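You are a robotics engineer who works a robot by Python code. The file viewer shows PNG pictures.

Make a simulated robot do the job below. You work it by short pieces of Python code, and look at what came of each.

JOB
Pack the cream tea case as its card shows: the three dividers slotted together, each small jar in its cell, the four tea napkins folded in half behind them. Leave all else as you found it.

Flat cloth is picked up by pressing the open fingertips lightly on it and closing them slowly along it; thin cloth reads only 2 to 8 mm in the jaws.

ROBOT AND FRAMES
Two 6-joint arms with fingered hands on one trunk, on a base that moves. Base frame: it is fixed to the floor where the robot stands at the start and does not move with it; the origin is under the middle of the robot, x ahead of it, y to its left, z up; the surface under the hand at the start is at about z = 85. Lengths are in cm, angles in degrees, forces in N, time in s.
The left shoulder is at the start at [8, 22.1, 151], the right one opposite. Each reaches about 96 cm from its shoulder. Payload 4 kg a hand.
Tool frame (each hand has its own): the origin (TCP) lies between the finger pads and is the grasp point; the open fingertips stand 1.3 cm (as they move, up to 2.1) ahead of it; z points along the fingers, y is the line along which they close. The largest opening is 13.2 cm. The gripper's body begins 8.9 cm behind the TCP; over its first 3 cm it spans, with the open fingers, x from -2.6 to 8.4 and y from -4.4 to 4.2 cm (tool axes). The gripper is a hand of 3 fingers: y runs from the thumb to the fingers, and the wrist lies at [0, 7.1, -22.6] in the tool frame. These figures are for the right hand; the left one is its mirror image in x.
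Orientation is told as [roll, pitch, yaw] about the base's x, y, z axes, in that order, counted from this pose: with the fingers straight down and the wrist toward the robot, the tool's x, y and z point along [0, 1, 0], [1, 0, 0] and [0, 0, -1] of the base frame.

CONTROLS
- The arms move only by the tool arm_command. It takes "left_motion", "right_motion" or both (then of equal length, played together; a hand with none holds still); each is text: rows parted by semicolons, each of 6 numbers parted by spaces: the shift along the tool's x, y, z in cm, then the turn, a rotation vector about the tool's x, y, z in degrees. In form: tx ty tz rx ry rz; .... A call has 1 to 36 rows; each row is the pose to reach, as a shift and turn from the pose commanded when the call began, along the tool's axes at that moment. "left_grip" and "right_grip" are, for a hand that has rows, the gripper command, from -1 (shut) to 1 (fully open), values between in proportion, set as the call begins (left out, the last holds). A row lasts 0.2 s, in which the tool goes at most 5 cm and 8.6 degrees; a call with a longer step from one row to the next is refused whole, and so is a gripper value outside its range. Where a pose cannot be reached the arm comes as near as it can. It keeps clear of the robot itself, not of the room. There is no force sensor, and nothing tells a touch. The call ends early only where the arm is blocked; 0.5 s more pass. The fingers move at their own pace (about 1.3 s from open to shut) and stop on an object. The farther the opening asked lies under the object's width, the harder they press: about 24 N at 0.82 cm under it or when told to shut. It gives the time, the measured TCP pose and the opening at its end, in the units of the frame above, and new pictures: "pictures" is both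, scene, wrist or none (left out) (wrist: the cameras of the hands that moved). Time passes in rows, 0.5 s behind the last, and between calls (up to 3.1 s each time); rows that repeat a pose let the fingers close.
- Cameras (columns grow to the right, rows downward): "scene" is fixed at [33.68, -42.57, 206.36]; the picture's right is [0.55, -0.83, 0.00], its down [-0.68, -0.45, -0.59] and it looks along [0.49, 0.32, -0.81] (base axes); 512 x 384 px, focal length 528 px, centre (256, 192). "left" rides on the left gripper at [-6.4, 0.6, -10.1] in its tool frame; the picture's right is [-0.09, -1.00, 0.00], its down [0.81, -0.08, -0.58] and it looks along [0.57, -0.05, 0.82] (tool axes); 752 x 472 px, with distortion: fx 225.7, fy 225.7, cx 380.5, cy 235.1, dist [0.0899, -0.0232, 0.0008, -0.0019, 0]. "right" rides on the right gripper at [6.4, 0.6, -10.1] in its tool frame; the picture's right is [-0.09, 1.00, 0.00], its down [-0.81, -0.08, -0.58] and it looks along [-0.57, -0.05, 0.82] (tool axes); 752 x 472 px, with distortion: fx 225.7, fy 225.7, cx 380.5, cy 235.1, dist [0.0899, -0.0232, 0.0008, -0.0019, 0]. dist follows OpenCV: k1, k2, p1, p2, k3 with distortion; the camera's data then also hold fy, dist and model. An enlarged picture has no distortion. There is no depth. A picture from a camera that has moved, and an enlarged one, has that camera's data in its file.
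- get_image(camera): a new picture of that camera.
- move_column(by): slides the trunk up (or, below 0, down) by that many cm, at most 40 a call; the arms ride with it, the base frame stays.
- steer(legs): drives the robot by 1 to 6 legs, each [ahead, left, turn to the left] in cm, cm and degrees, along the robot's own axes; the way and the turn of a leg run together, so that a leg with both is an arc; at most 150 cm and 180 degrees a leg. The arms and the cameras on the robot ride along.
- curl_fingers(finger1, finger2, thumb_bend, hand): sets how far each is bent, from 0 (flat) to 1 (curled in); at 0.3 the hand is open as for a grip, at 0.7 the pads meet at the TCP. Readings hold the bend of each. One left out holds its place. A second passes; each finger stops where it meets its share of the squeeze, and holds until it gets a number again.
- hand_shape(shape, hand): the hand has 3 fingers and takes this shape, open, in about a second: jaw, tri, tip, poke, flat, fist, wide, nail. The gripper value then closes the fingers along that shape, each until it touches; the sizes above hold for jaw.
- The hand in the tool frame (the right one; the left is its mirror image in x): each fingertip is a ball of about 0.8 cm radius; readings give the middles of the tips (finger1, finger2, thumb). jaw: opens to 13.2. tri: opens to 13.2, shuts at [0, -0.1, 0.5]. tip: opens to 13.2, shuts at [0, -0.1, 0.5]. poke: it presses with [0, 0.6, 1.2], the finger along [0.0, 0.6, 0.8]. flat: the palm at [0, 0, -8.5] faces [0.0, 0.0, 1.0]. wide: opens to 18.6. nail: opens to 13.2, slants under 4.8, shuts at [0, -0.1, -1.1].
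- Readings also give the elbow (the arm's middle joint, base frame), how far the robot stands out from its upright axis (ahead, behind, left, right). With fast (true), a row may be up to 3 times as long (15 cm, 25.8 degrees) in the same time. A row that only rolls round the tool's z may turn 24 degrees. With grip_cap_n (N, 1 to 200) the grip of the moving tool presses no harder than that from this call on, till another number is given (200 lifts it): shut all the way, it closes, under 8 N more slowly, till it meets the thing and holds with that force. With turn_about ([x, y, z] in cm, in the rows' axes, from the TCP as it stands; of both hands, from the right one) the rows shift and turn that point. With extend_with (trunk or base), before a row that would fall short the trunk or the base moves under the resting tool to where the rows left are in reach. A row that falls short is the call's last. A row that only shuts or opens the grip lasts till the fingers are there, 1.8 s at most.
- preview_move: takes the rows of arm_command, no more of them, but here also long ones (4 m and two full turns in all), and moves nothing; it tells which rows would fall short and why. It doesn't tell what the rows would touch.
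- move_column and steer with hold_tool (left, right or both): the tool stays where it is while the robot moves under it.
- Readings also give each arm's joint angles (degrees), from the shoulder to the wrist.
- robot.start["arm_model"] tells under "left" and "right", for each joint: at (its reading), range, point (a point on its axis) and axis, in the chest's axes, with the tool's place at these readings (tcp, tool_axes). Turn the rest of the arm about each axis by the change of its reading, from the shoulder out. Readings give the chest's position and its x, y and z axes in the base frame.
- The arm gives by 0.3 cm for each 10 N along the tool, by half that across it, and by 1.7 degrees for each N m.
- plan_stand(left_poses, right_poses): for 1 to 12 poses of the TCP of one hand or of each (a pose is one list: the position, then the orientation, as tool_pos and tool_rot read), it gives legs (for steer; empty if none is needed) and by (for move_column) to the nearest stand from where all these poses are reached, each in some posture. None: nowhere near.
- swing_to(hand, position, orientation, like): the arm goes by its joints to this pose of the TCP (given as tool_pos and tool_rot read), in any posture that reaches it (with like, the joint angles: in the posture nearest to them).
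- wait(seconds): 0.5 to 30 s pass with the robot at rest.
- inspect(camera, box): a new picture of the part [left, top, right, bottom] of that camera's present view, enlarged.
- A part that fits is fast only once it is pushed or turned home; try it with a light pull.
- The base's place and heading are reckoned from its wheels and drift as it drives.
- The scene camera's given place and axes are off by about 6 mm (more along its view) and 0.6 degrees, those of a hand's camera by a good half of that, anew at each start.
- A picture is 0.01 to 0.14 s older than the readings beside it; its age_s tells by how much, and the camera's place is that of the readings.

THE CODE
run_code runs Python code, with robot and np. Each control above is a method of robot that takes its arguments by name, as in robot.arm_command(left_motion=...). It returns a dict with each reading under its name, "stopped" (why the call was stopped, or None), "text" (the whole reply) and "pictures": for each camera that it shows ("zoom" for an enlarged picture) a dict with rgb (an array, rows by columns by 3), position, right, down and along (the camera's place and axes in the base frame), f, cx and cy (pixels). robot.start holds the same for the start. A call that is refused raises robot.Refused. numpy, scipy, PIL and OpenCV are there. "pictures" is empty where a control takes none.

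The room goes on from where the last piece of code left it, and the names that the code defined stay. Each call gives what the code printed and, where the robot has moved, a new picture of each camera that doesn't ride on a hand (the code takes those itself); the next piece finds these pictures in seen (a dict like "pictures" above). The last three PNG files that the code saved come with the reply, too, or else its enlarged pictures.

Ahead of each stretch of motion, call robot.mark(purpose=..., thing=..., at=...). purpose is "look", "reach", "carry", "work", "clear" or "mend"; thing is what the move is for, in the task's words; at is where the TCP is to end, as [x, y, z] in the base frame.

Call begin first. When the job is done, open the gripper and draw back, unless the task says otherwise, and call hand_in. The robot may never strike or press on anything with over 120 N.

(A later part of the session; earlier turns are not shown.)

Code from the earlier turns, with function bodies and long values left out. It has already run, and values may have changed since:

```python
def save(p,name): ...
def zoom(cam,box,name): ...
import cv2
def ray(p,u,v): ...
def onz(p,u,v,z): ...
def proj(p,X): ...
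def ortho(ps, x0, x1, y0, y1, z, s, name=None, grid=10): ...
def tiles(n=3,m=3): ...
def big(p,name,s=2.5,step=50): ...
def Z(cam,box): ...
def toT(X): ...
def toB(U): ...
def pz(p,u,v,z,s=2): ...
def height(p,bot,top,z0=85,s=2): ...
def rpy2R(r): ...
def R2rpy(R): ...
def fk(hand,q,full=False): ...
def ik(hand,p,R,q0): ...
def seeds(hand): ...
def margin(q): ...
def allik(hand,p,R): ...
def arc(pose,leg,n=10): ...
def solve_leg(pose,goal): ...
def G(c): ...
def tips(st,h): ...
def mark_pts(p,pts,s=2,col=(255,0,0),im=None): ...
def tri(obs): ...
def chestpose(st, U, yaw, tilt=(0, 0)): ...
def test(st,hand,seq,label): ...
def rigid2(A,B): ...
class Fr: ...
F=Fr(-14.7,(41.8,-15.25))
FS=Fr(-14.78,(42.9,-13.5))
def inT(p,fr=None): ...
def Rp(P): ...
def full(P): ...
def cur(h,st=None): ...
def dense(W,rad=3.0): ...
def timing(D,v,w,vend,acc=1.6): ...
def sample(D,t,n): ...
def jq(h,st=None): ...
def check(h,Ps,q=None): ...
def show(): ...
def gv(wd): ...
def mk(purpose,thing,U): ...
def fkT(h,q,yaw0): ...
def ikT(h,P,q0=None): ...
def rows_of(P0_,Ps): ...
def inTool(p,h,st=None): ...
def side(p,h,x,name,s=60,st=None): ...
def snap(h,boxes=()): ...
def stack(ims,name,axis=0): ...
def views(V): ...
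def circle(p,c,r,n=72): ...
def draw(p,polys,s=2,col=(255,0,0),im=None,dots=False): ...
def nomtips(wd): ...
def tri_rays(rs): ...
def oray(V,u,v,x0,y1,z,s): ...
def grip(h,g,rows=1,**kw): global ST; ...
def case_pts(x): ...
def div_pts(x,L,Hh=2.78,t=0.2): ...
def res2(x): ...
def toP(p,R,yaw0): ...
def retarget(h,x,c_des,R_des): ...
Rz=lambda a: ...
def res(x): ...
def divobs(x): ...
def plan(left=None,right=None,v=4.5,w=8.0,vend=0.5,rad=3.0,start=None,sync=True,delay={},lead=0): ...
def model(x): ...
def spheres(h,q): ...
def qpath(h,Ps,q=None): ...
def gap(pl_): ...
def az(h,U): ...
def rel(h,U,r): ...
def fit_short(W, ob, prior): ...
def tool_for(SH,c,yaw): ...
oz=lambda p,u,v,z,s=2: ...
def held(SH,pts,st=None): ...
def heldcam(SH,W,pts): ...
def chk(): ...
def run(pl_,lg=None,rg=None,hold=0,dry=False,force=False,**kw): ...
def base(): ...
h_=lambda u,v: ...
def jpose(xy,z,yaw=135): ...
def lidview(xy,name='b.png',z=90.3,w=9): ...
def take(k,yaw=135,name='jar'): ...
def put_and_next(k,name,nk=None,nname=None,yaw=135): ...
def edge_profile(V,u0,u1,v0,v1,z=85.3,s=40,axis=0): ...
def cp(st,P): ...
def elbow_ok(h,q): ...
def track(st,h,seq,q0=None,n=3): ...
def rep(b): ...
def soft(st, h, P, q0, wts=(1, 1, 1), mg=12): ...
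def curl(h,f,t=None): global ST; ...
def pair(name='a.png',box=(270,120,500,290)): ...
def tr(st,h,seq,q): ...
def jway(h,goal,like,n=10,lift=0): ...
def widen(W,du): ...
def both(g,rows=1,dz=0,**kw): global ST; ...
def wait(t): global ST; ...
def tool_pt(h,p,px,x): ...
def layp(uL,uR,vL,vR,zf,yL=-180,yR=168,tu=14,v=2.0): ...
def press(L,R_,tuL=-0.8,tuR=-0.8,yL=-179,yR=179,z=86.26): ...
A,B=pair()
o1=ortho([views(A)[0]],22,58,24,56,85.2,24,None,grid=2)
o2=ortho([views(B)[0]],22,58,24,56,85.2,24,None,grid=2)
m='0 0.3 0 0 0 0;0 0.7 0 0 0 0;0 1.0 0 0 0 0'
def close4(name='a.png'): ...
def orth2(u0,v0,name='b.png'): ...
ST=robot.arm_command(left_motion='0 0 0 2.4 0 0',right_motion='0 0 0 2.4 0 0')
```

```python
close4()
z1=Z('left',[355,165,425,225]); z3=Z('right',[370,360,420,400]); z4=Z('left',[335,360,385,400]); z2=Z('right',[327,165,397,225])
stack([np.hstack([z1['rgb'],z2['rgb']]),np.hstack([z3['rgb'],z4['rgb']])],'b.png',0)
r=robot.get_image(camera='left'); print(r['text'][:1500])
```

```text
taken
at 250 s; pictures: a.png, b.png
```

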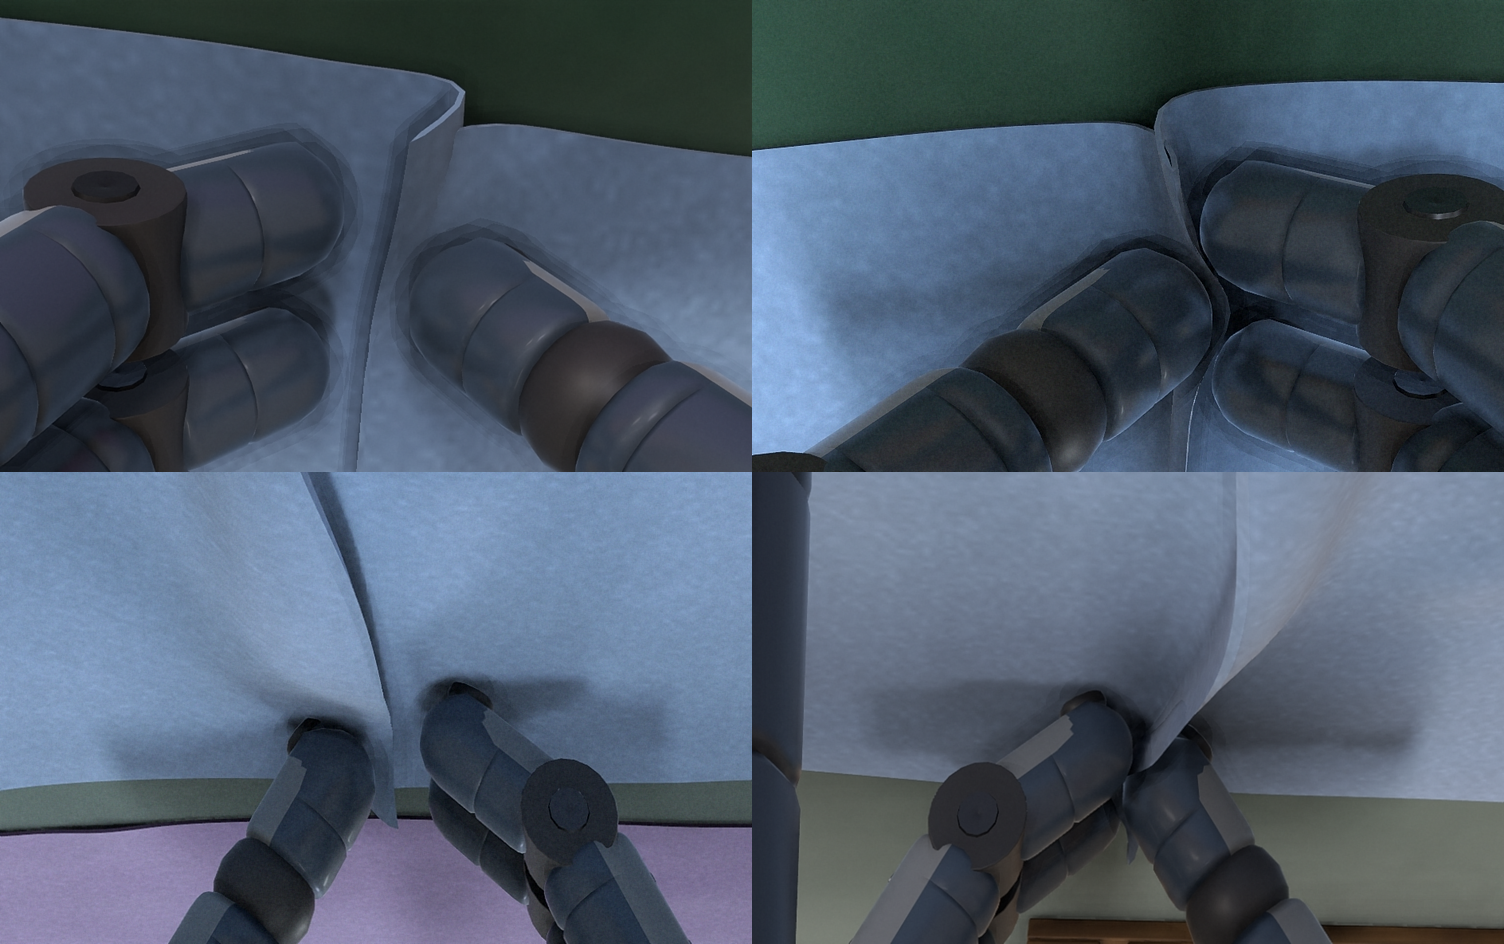

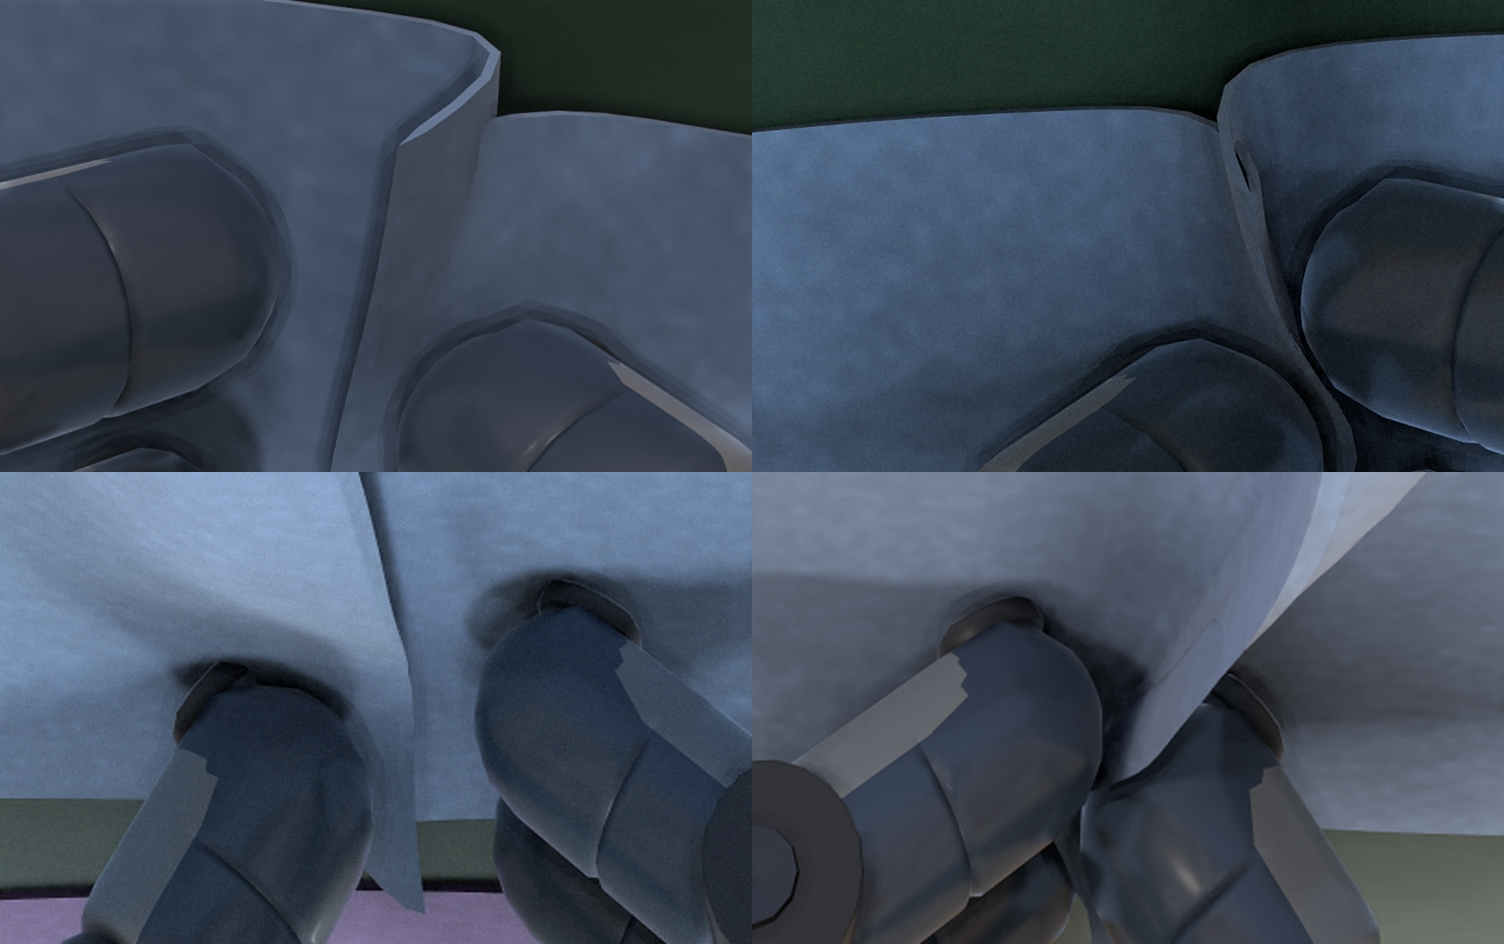

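```python
print(tri([(inT(z1),402,145),(inT(z3),423,912-472)]), onz(inT(z1),498,52,85.3))
ST=robot.arm_command(left_motion='0 -0.35 0 0 0 0;0 -0.7 0 0 0 0',right_motion='0 0 0 0 0 0;0 0 0 0 0 0',right_grip=-1.0,grip_cap_n=24); show(); print(ST['left_fingertips'],ST['right_fingertips'])
def close5(name='b.png'):
    z1=Z('left',[355,165,425,225]); z3=Z('right',[370,360,420,400]); z4=Z('left',[335,360,385,400]); z2=Z('right',[327,165,397,225])
    stack([np.hstack([z1['rgb'],z2['rgb']]),np.hstack([z3['rgb'],z4['rgb']])],name,0); return z1,z2,z3,z4
z1,z2,z3,z4=close5()
```

```text
(array([27.98, 40.27, 86.03]), [0.01, 0.01]) [27.59 40.89 85.3 ]
t 251.7 stopped None | L [  30.31   40.72   86.44 -179.1     0.5     0.11] 0.94 | R [ 50.18  39.71  86.31 178.9    1.3   -0.02] 0.18
[[-1.14, 0.77, 0.45], [1.18, 1.31, 0.5], [0.0, -1.35, 0.37]] [[1.17, 0.61, 0.25], [-1.16, 0.46, 0.42], [0.0, -0.4, 0.07]]
at 252 s; pictures: scene, b.png
```

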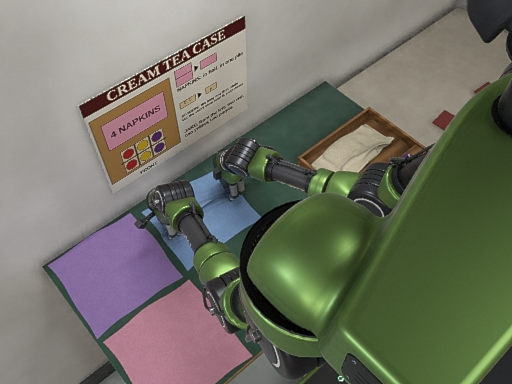

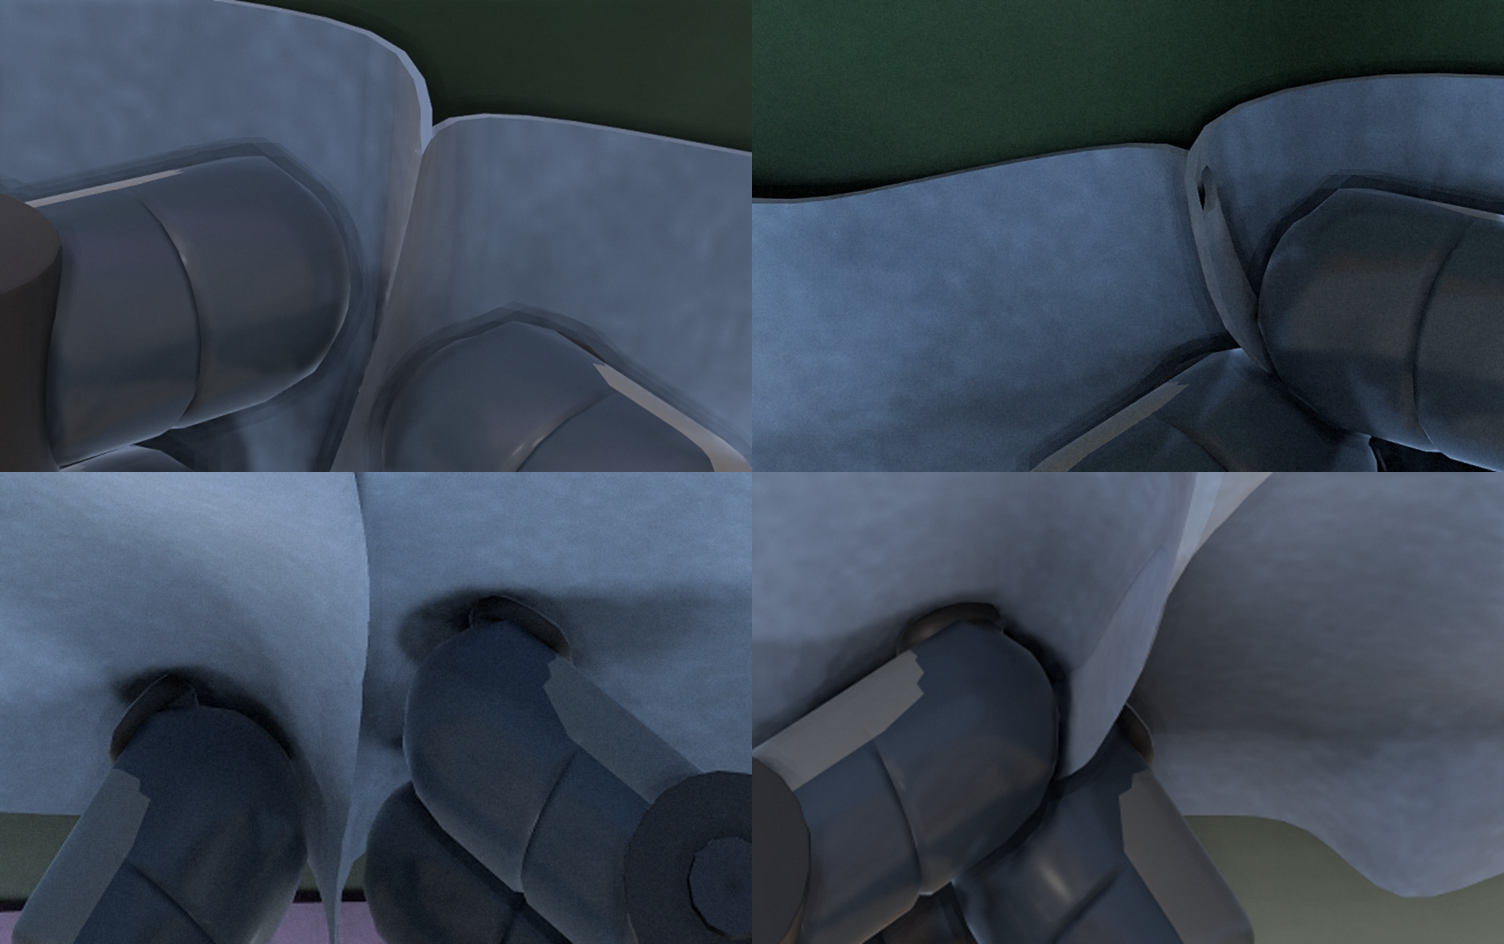

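```python
grip('left',-1,rows=2,grip_cap_n=24)
z1,z2,z3,z4=close5('a.png')
mk('carry','blue tea napkin',[50.2,40,89])
run(plan(left=[[30.4,40.5,89,-179,0,0]],right=[[50.1,40.0,89,179,0,0]],v=1.0,vend=0.4))
print(ST['left_fingertips'],ST['right_fingertips'])
A,B=pair('b.png')
```

```text
t 252.8 stopped None | L [  30.32   40.72   86.51 -179.1     0.5     0.21] 0.0 | R [ 50.19  39.74  86.31 178.9    1.4   -0.03] 0.18
[[-1.24, 0.58, 0.62], [1.23, 0.65, 0.35], [-0.05, -0.46, 0.37]]
t 254.8 stopped None | L [  30.35   40.51   88.76 -179.1     0.2    -0.1 ] 0.0 | R [ 50.09  39.97  88.98 179.3   -0.1   -0.2 ] 0.18
[[-1.18, 0.44, 0.48], [1.24, 0.61, 0.42], [0.0, -0.42, 0.31]] [[1.17, 0.61, 0.25], [-1.16, 0.46, 0.42], [0.0, -0.4, 0.07]]
at 255 s; pictures: scene, a.png, b.png
```

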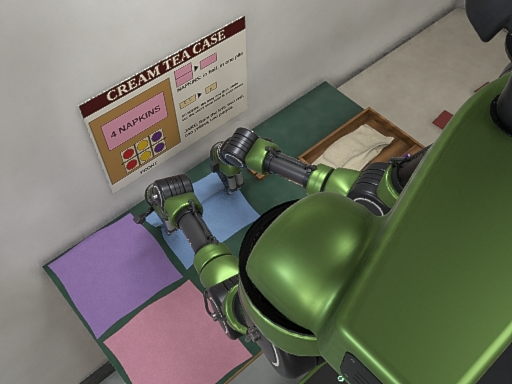

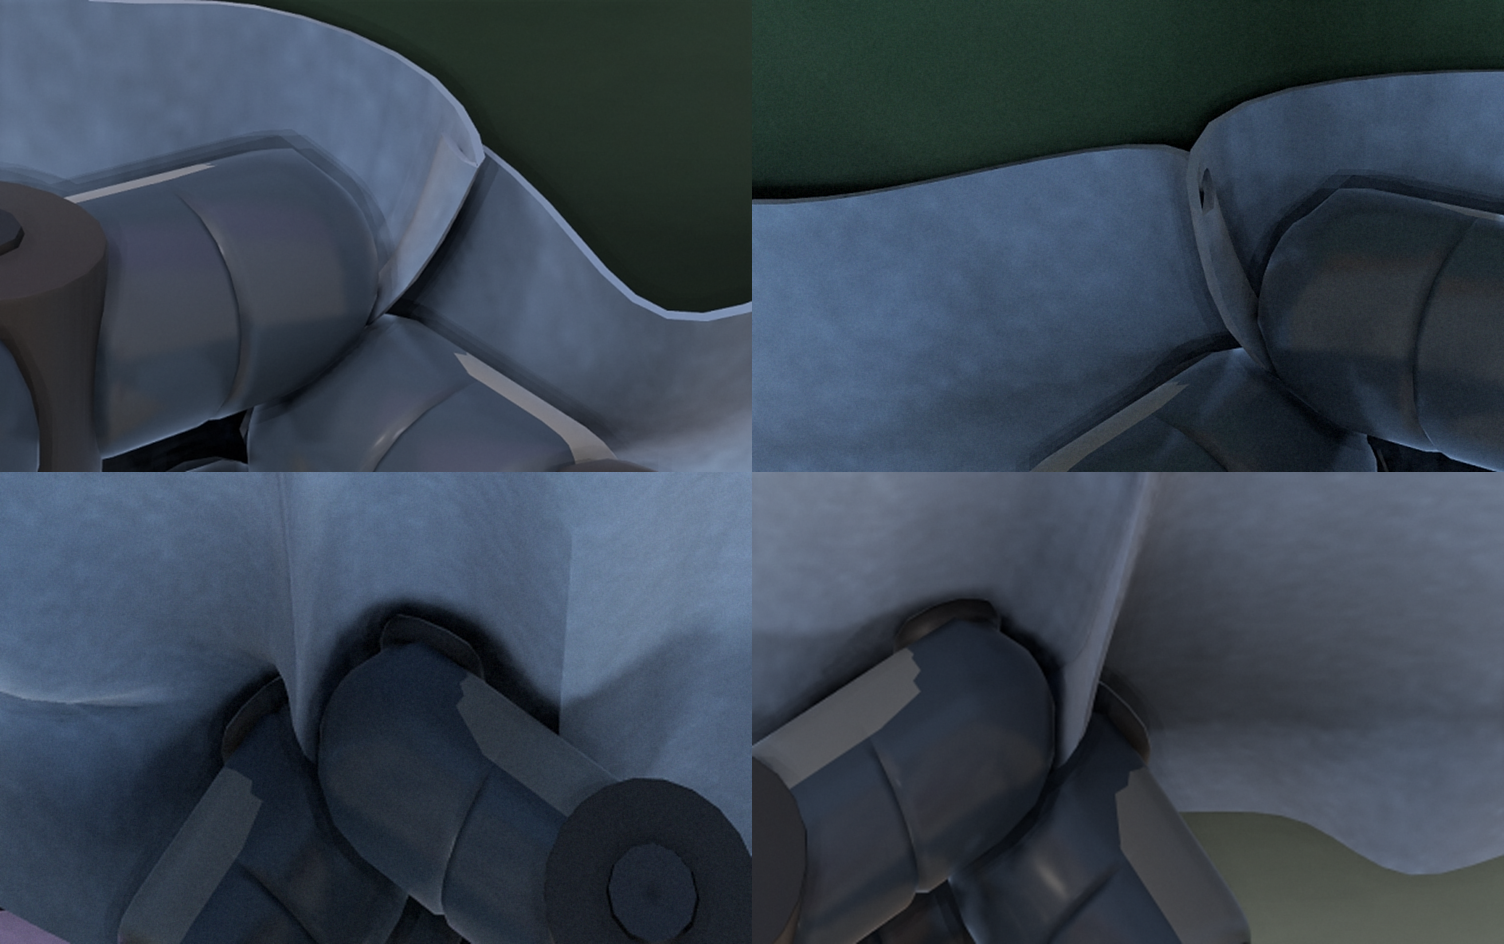

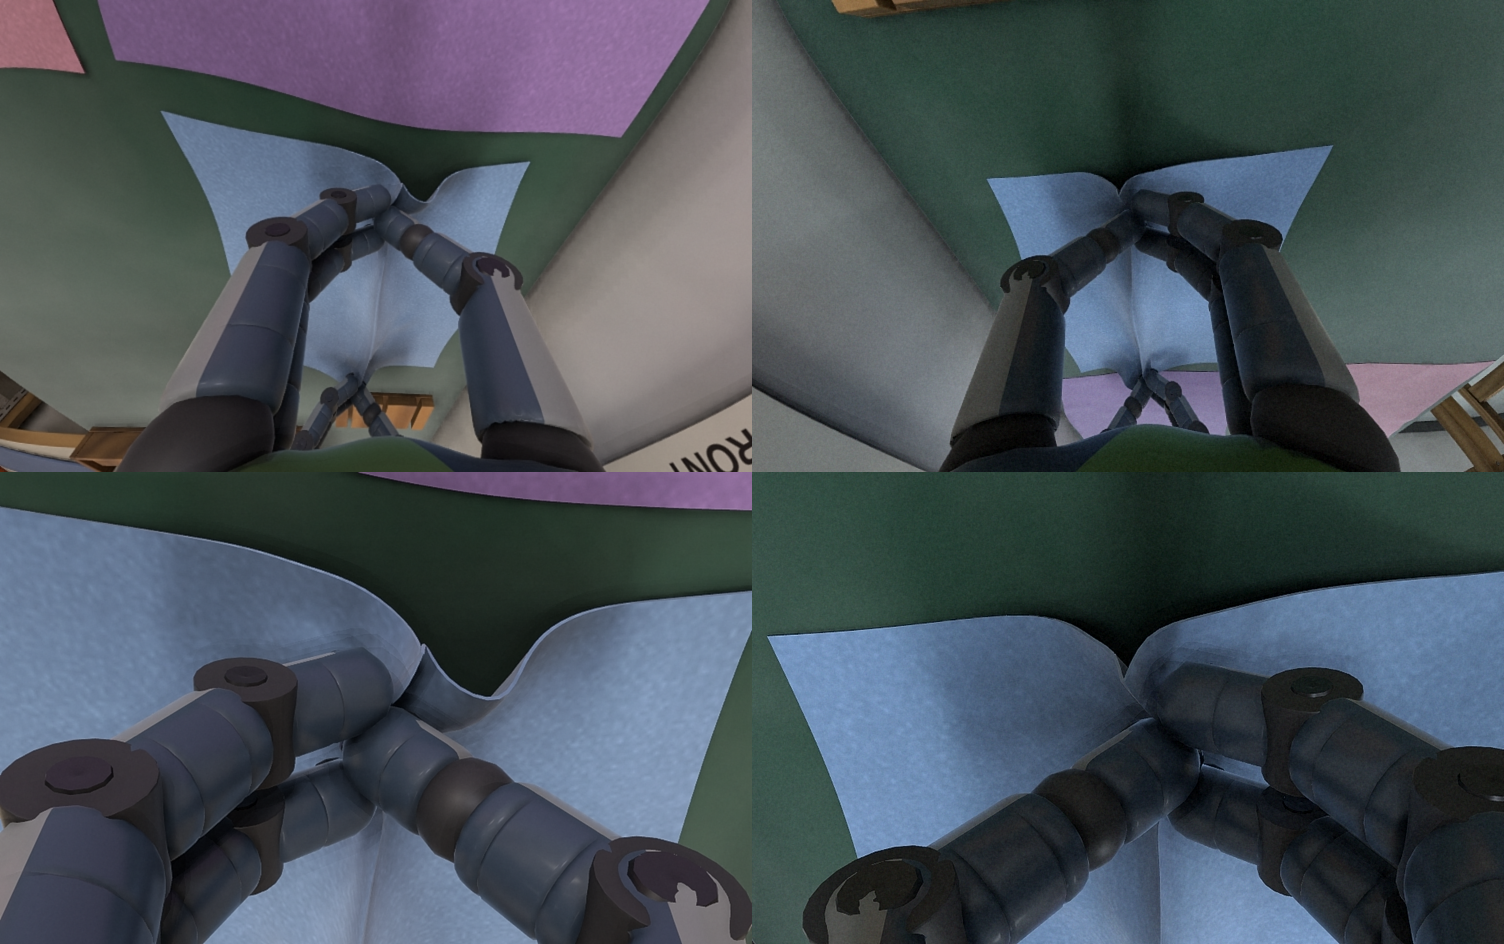

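```python
def bpos(): return F.T(ST['robot x, y, heading'][:2]+[0])
ub=bpos()[0]; cL,cR=ub+1.75,ub+21.15
mk('carry','blue tea napkin',[cR,39,102.5])
p=plan(left=[[30.55,40.3,96,-179,0,0],[31.5,40,102.3,-180,0,0],[cL,39.3,102.7,-180,0,0]],right=[[49.95,40.1,96,179,0,0],[50.9,40,102.3,177,0,0],[cR,39.3,102.7,169,0,0]],v=2.2,rad=3)
print(gap(p)); print(np.round(np.linalg.norm(p['left'][1][:,:3]-p['right'][1][:,:3],axis=1),1))
run(p); print(ST['left_fingertips'],ST['right_fingertips'])
A,B=pair(); zs=Z('scene',[180,120,290,205]); big(zs,'b.png',2)
```

```text
[8.4 8.3 8.2 8.2 8.1 8.1 8.  7.9 7.7 7.5 7.3 7.1 7. ]
[19.7 19.6 19.5 19.4 19.4 19.4 19.5 19.5 19.5 19.5 19.4 19.4 19.4]
t 257.8 stopped None | L [  43.06   39.38  102.73 -179.5    -0.5    -0.1 ] 0.0 | R [ 62.44  39.25 102.68 168.7    0.31   0.04] 0.16
[[-1.18, 0.44, 0.48], [1.22, 0.55, 0.25], [0.0, -0.42, 0.31]] [[1.17, 0.61, 0.25], [-1.18, 0.54, 0.37], [0.0, -0.4, 0.07]]
at 258 s; pictures: scene, a.png, b.png
```

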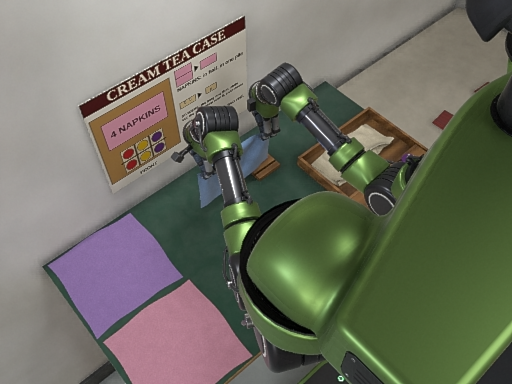

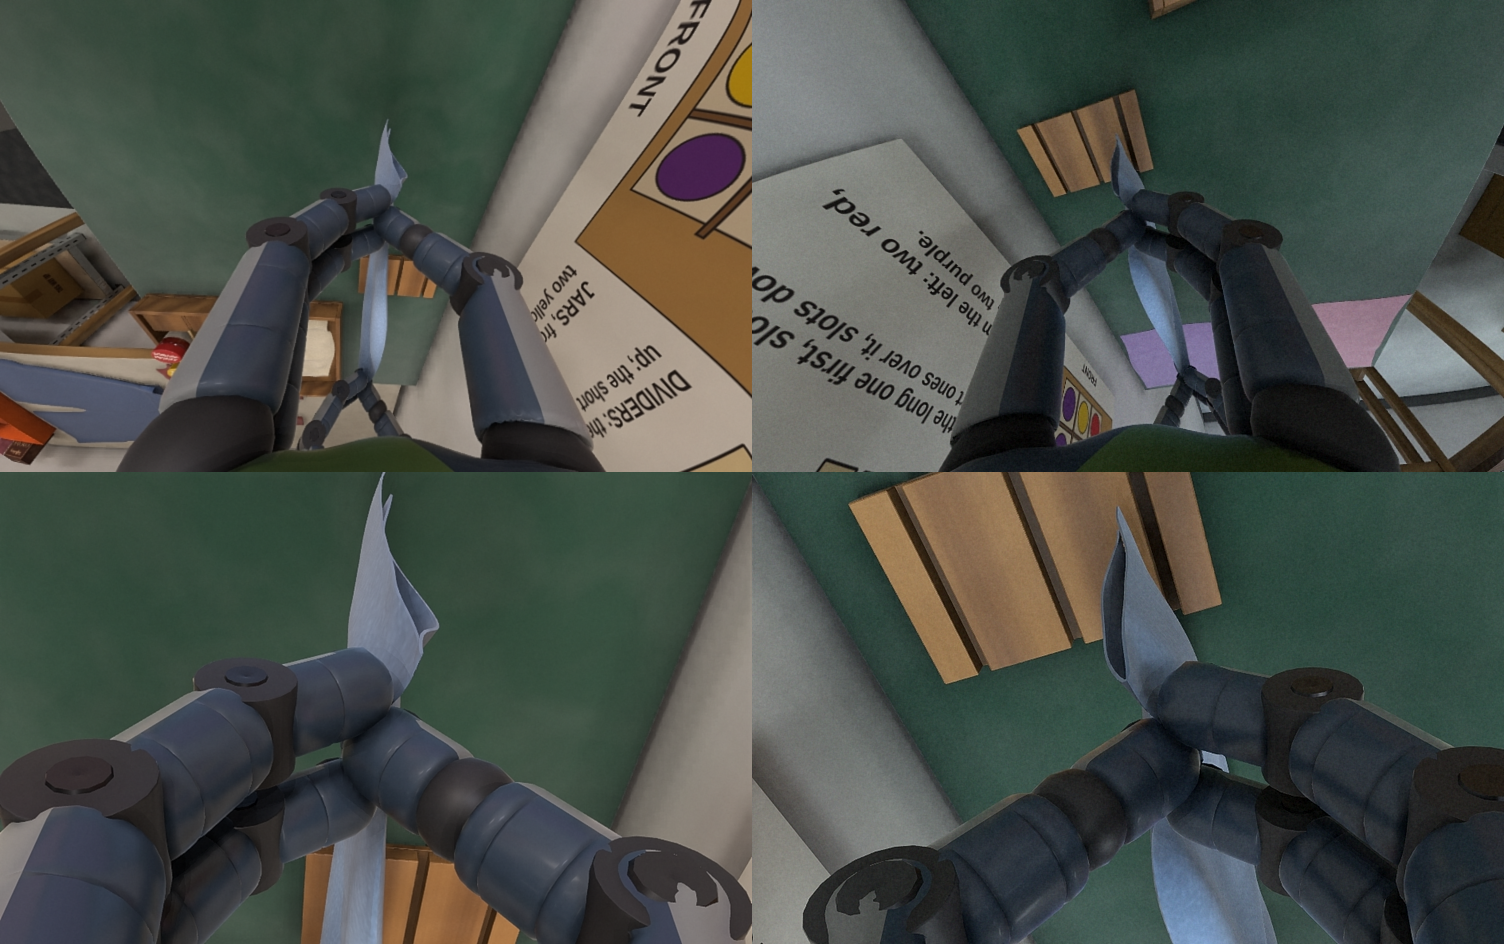

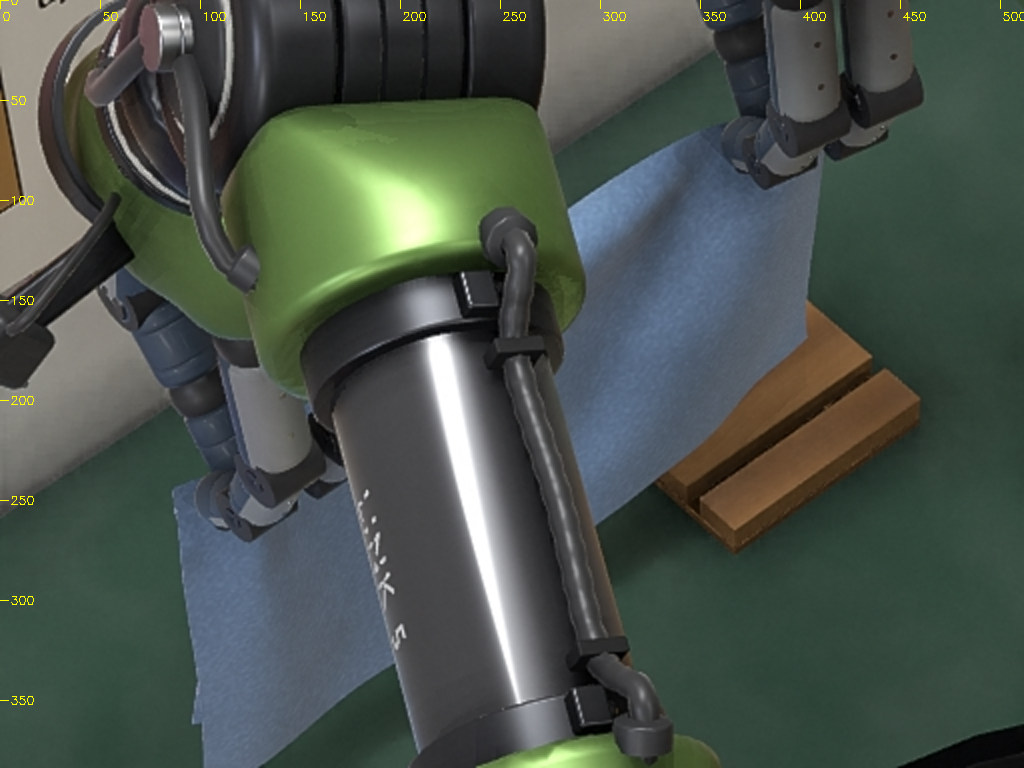

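```python
zs=Z('scene',[180,135,290,218]); big(zs,'a.png',2); s=inT(zs,FS)
z1=Z('left',[355,105,425,195]); z2=Z('right',[335,125,405,205]); stack([z1,z2],'b.png',1)
```

```text
at 258 s; pictures: a.png, b.png
```

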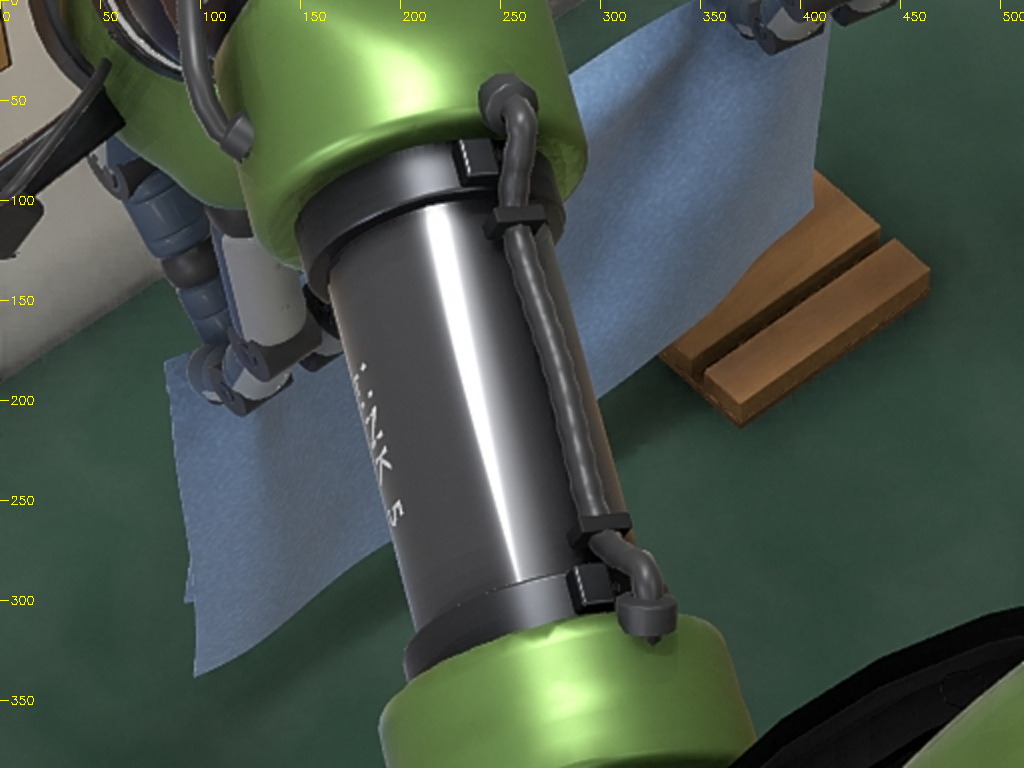

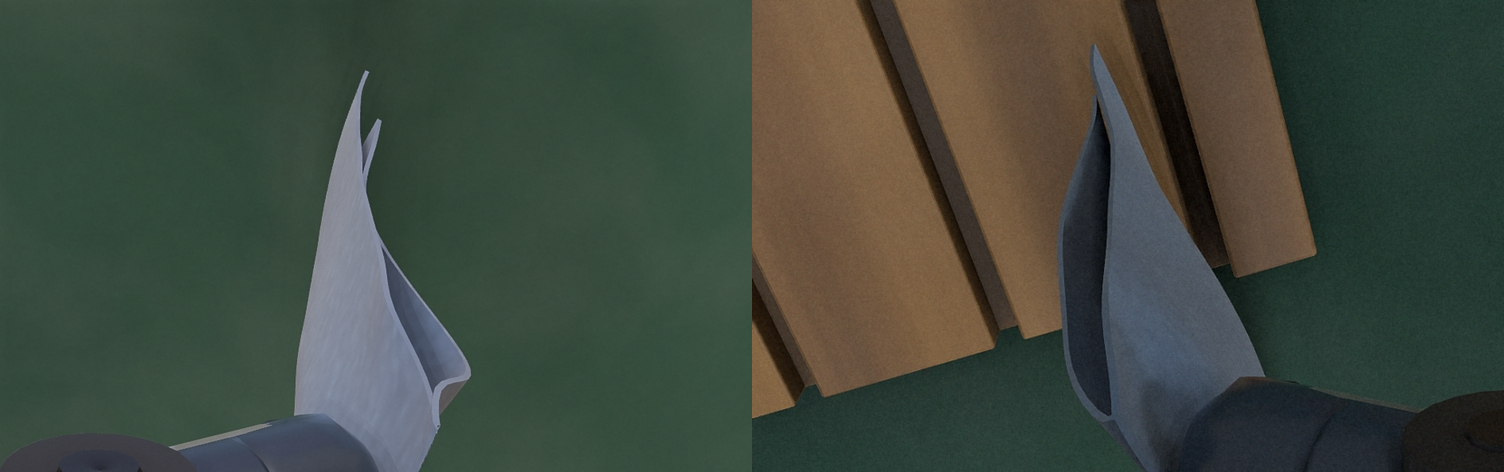

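```python
print('near-left',tri([(s,97,338),(inT(z1),367,71)]))
print('far-left',tri([(s,92,301),(inT(z1),379,120)]))
print('near-right',tri([(s,407,104),(inT(z2),1095-752,45)]))
print('top-left',tri([(s,82,181),(inT(z1),437,428)]))
```

```text
near-left (array([40.37, 39.56, 88.08]), [0.3, 0.3])
far-left (array([40.54, 39.72, 91.51]), [0.28, 0.28])
near-right (array([65.04, 39.91, 89.78]), [0.44, 0.44])
top-left (array([ 41.48,  40.23, 101.38]), [0.21, 0.21])
at 258 s; pictures: none, as the robot has not moved
```

```python
mk('carry','blue tea napkin',[96.9,39.3,102.7])
b=bpos(); hd=ST['robot x, y, heading'][2]-F.th-90; print(b,hd)
def goto(u,v=-24.9):
    global ST
    b=bpos(); hd=np.radians(ST['robot x, y, heading'][2]-F.th); d=np.array([u-b[0],v-b[1]])
    ah=d@[np.cos(hd),np.sin(hd)]; lf=d@[-np.sin(hd),np.cos(hd)]
    ST=robot.steer(legs=[[round(float(ah),2),round(float(lf),2),0]]); base(); show()
goto(75.8)
A,B=pair()
o1=ortho([views(A)[0]],68,108,6,44,88.45,22,None,grid=2); o2=ortho([views(B)[0]],68,108,6,44,88.45,22,None,grid=2)
stack([o1,o2],'b.png',1)
```

```text
[ 41.25 -24.56   0.  ] 0.7000000000000028
base [ 76.96 -24.8    0.  ] 90.7 chest z 152.82
t 261.0 stopped None | L [  78.19   38.88  102.8  -179.1    -0.1     0.1 ] 0.0 | R [ 97.64  38.87 102.69 169.2    0.31   0.04] 0.16
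at 261 s; pictures: scene, a.png, b.png
```

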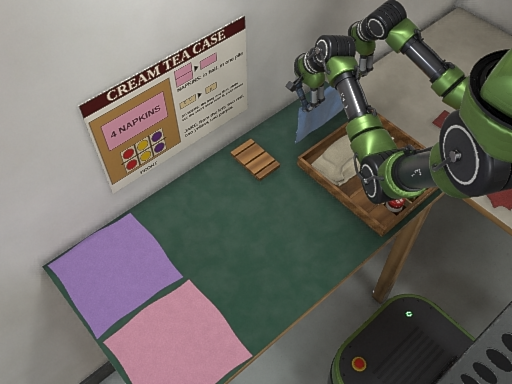

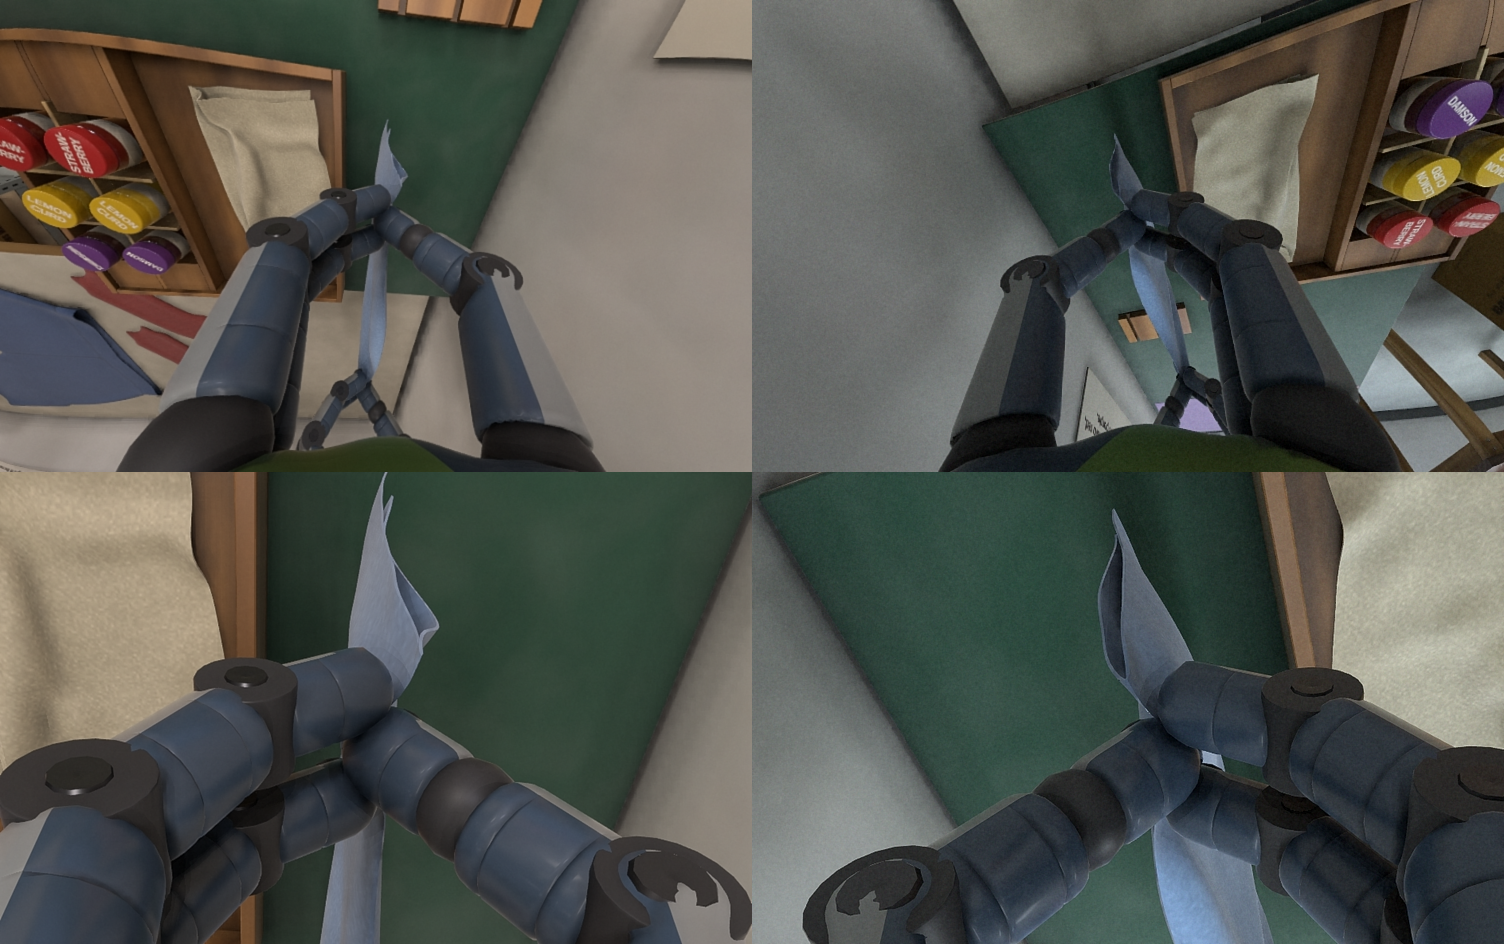

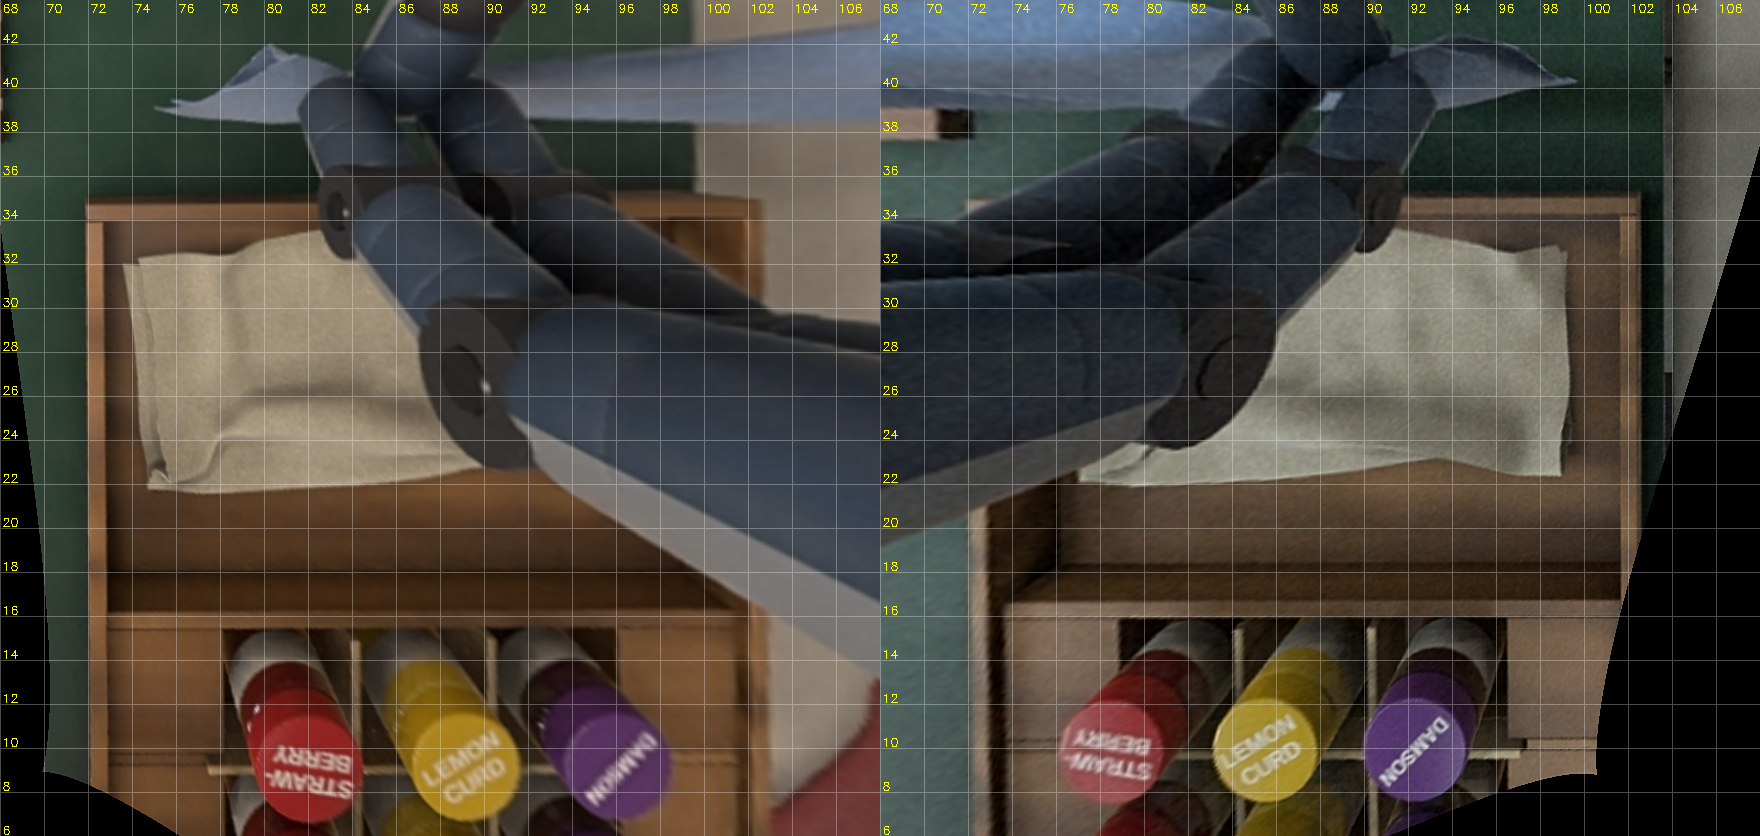

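```python
from scipy.interpolate import PchipInterpolator as PC
def planw(L,R_,idx,start=None):
    out={}
    for h,W in (('left',L),('right',R_)):
        if W is None: continue
        s=cur(h) if start is None else full(start[h]); X=np.vstack([s]+[full(w) for w in W]); f=PC([0]+list(idx),X,axis=0)
        out[h]=(s,f(np.arange(1,idx[-1]+1)))
    return out
uL,uR=77.3,96.7
L=[[uL,v,z,-180,0,0] for v,z in ((33.4,102.3),(31.4,100.6),(30.3,99.4),(31.4,98.0),(31.5,97.5),(30.4,96.3))]
R_=[[uR,v,z,169,0,0] for v,z in ((33.4,102.3),(32.3,100.6),(31.4,99.3),(30.0,98.0),(29.4,97.5),(28.2,96.3))]
p=planw(L,R_,[4,6,8,10,11,13]); print(np.round(p['left'][1][:,:3],1).tolist()); print(np.round(np.linalg.norm(p['left'][1][:,:3]-p['right'][1][:,:3],axis=1),1))
mk('carry','blue tea napkin',[uR,21.3,87.9]); run(p)
A,B=pair(box=(290,70,480,230))
zs=Z('scene',[285,100,375,170]); big(zs,'b.png',2)
```

```text
[[77.8, 37.3, 102.8], [77.6, 35.9, 102.7], [77.4, 34.6, 102.5], [77.3, 33.4, 102.3], [77.3, 32.3, 101.6], [77.3, 31.4, 100.6], [77.3, 30.7, 100.0], [77.3, 30.3, 99.4], [77.3, 30.8, 98.7], [77.3, 31.4, 98.0], [77.3, 31.5, 97.5], [77.3, 31.2, 96.9], [77.3, 30.4, 96.3]]
[19.4 19.4 19.4 19.4 19.4 19.4 19.4 19.4 19.4 19.5 19.5 19.5 19.5]
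t 264.4 stopped None | L [  77.14   30.39   96.36 -180.1    -0.1     0.1 ] 0.0 | R [ 96.61  28.2   96.39 169.3   -0.22  -0.06] 0.16
at 265 s; pictures: scene, a.png, b.png
```

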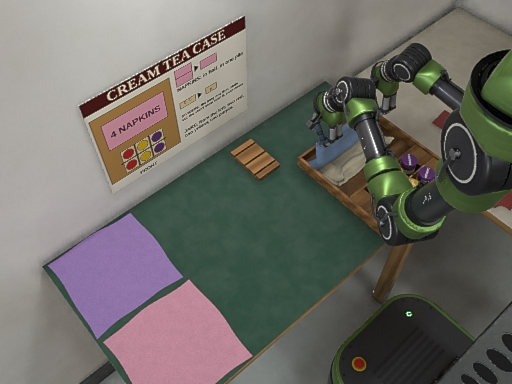

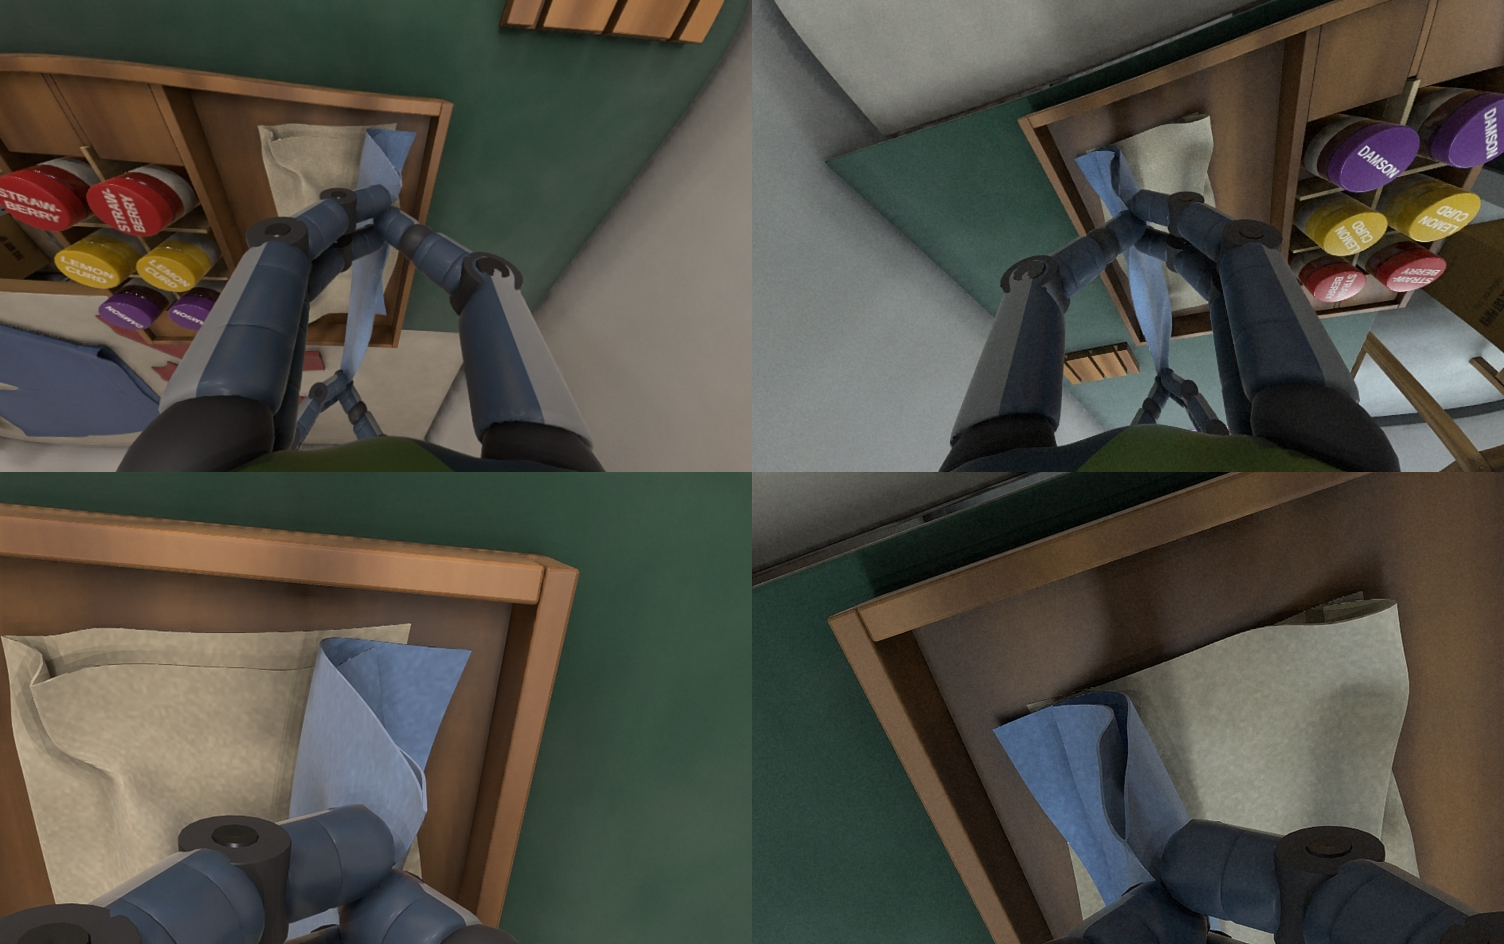

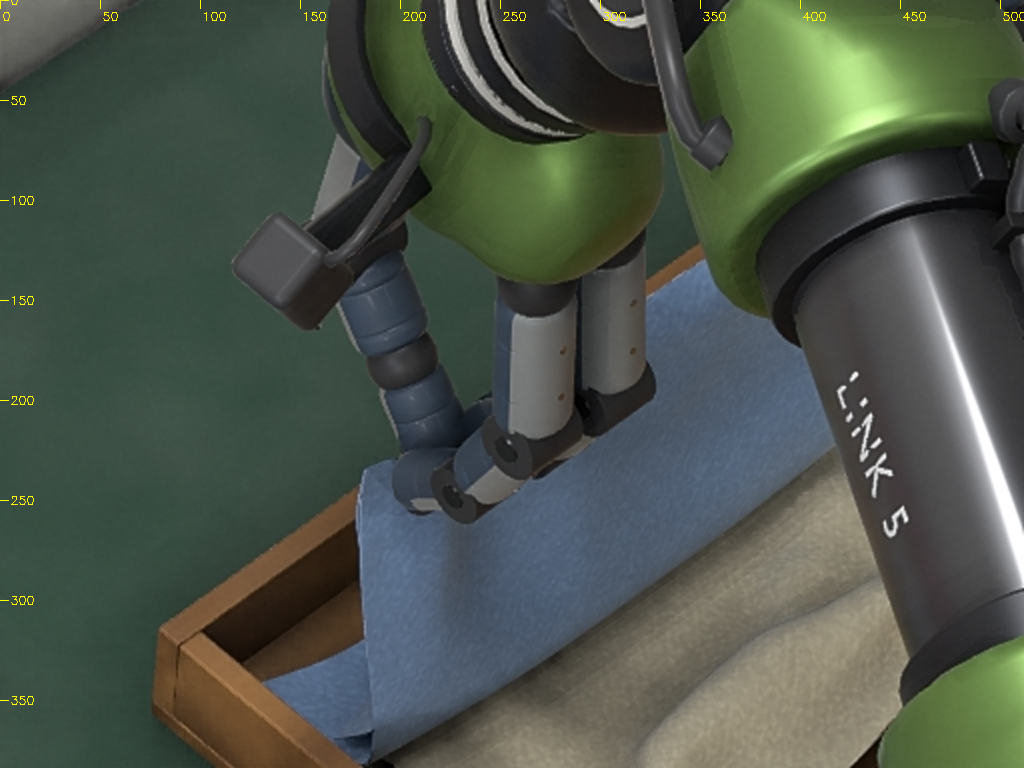

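```python
z1=Z('left',[350,115,425,185]); z2=Z('right',[315,140,385,200]); z3=Z('scene',[305,150,335,175]); 
im=cv2.resize(z3['rgb'],(752,564))[46:518]
z4=Z('right',[370,290,450,350])
stack([np.hstack([z1['rgb'],z2['rgb']]),np.hstack([im,z4['rgb']])],'a.png',0)
print(onz(inT(A['z'][0]),472,650-472,86.0),onz(inT(A['z'][0]),322,638-472,86.2),onz(inT(B['z'][0]),993-752,729-472,86.1))
```

```text
[74.26 33.1  86.  ] [74.3  28.99 86.2 ] [98.4  33.03 86.1 ]
at 265 s; pictures: a.png
```

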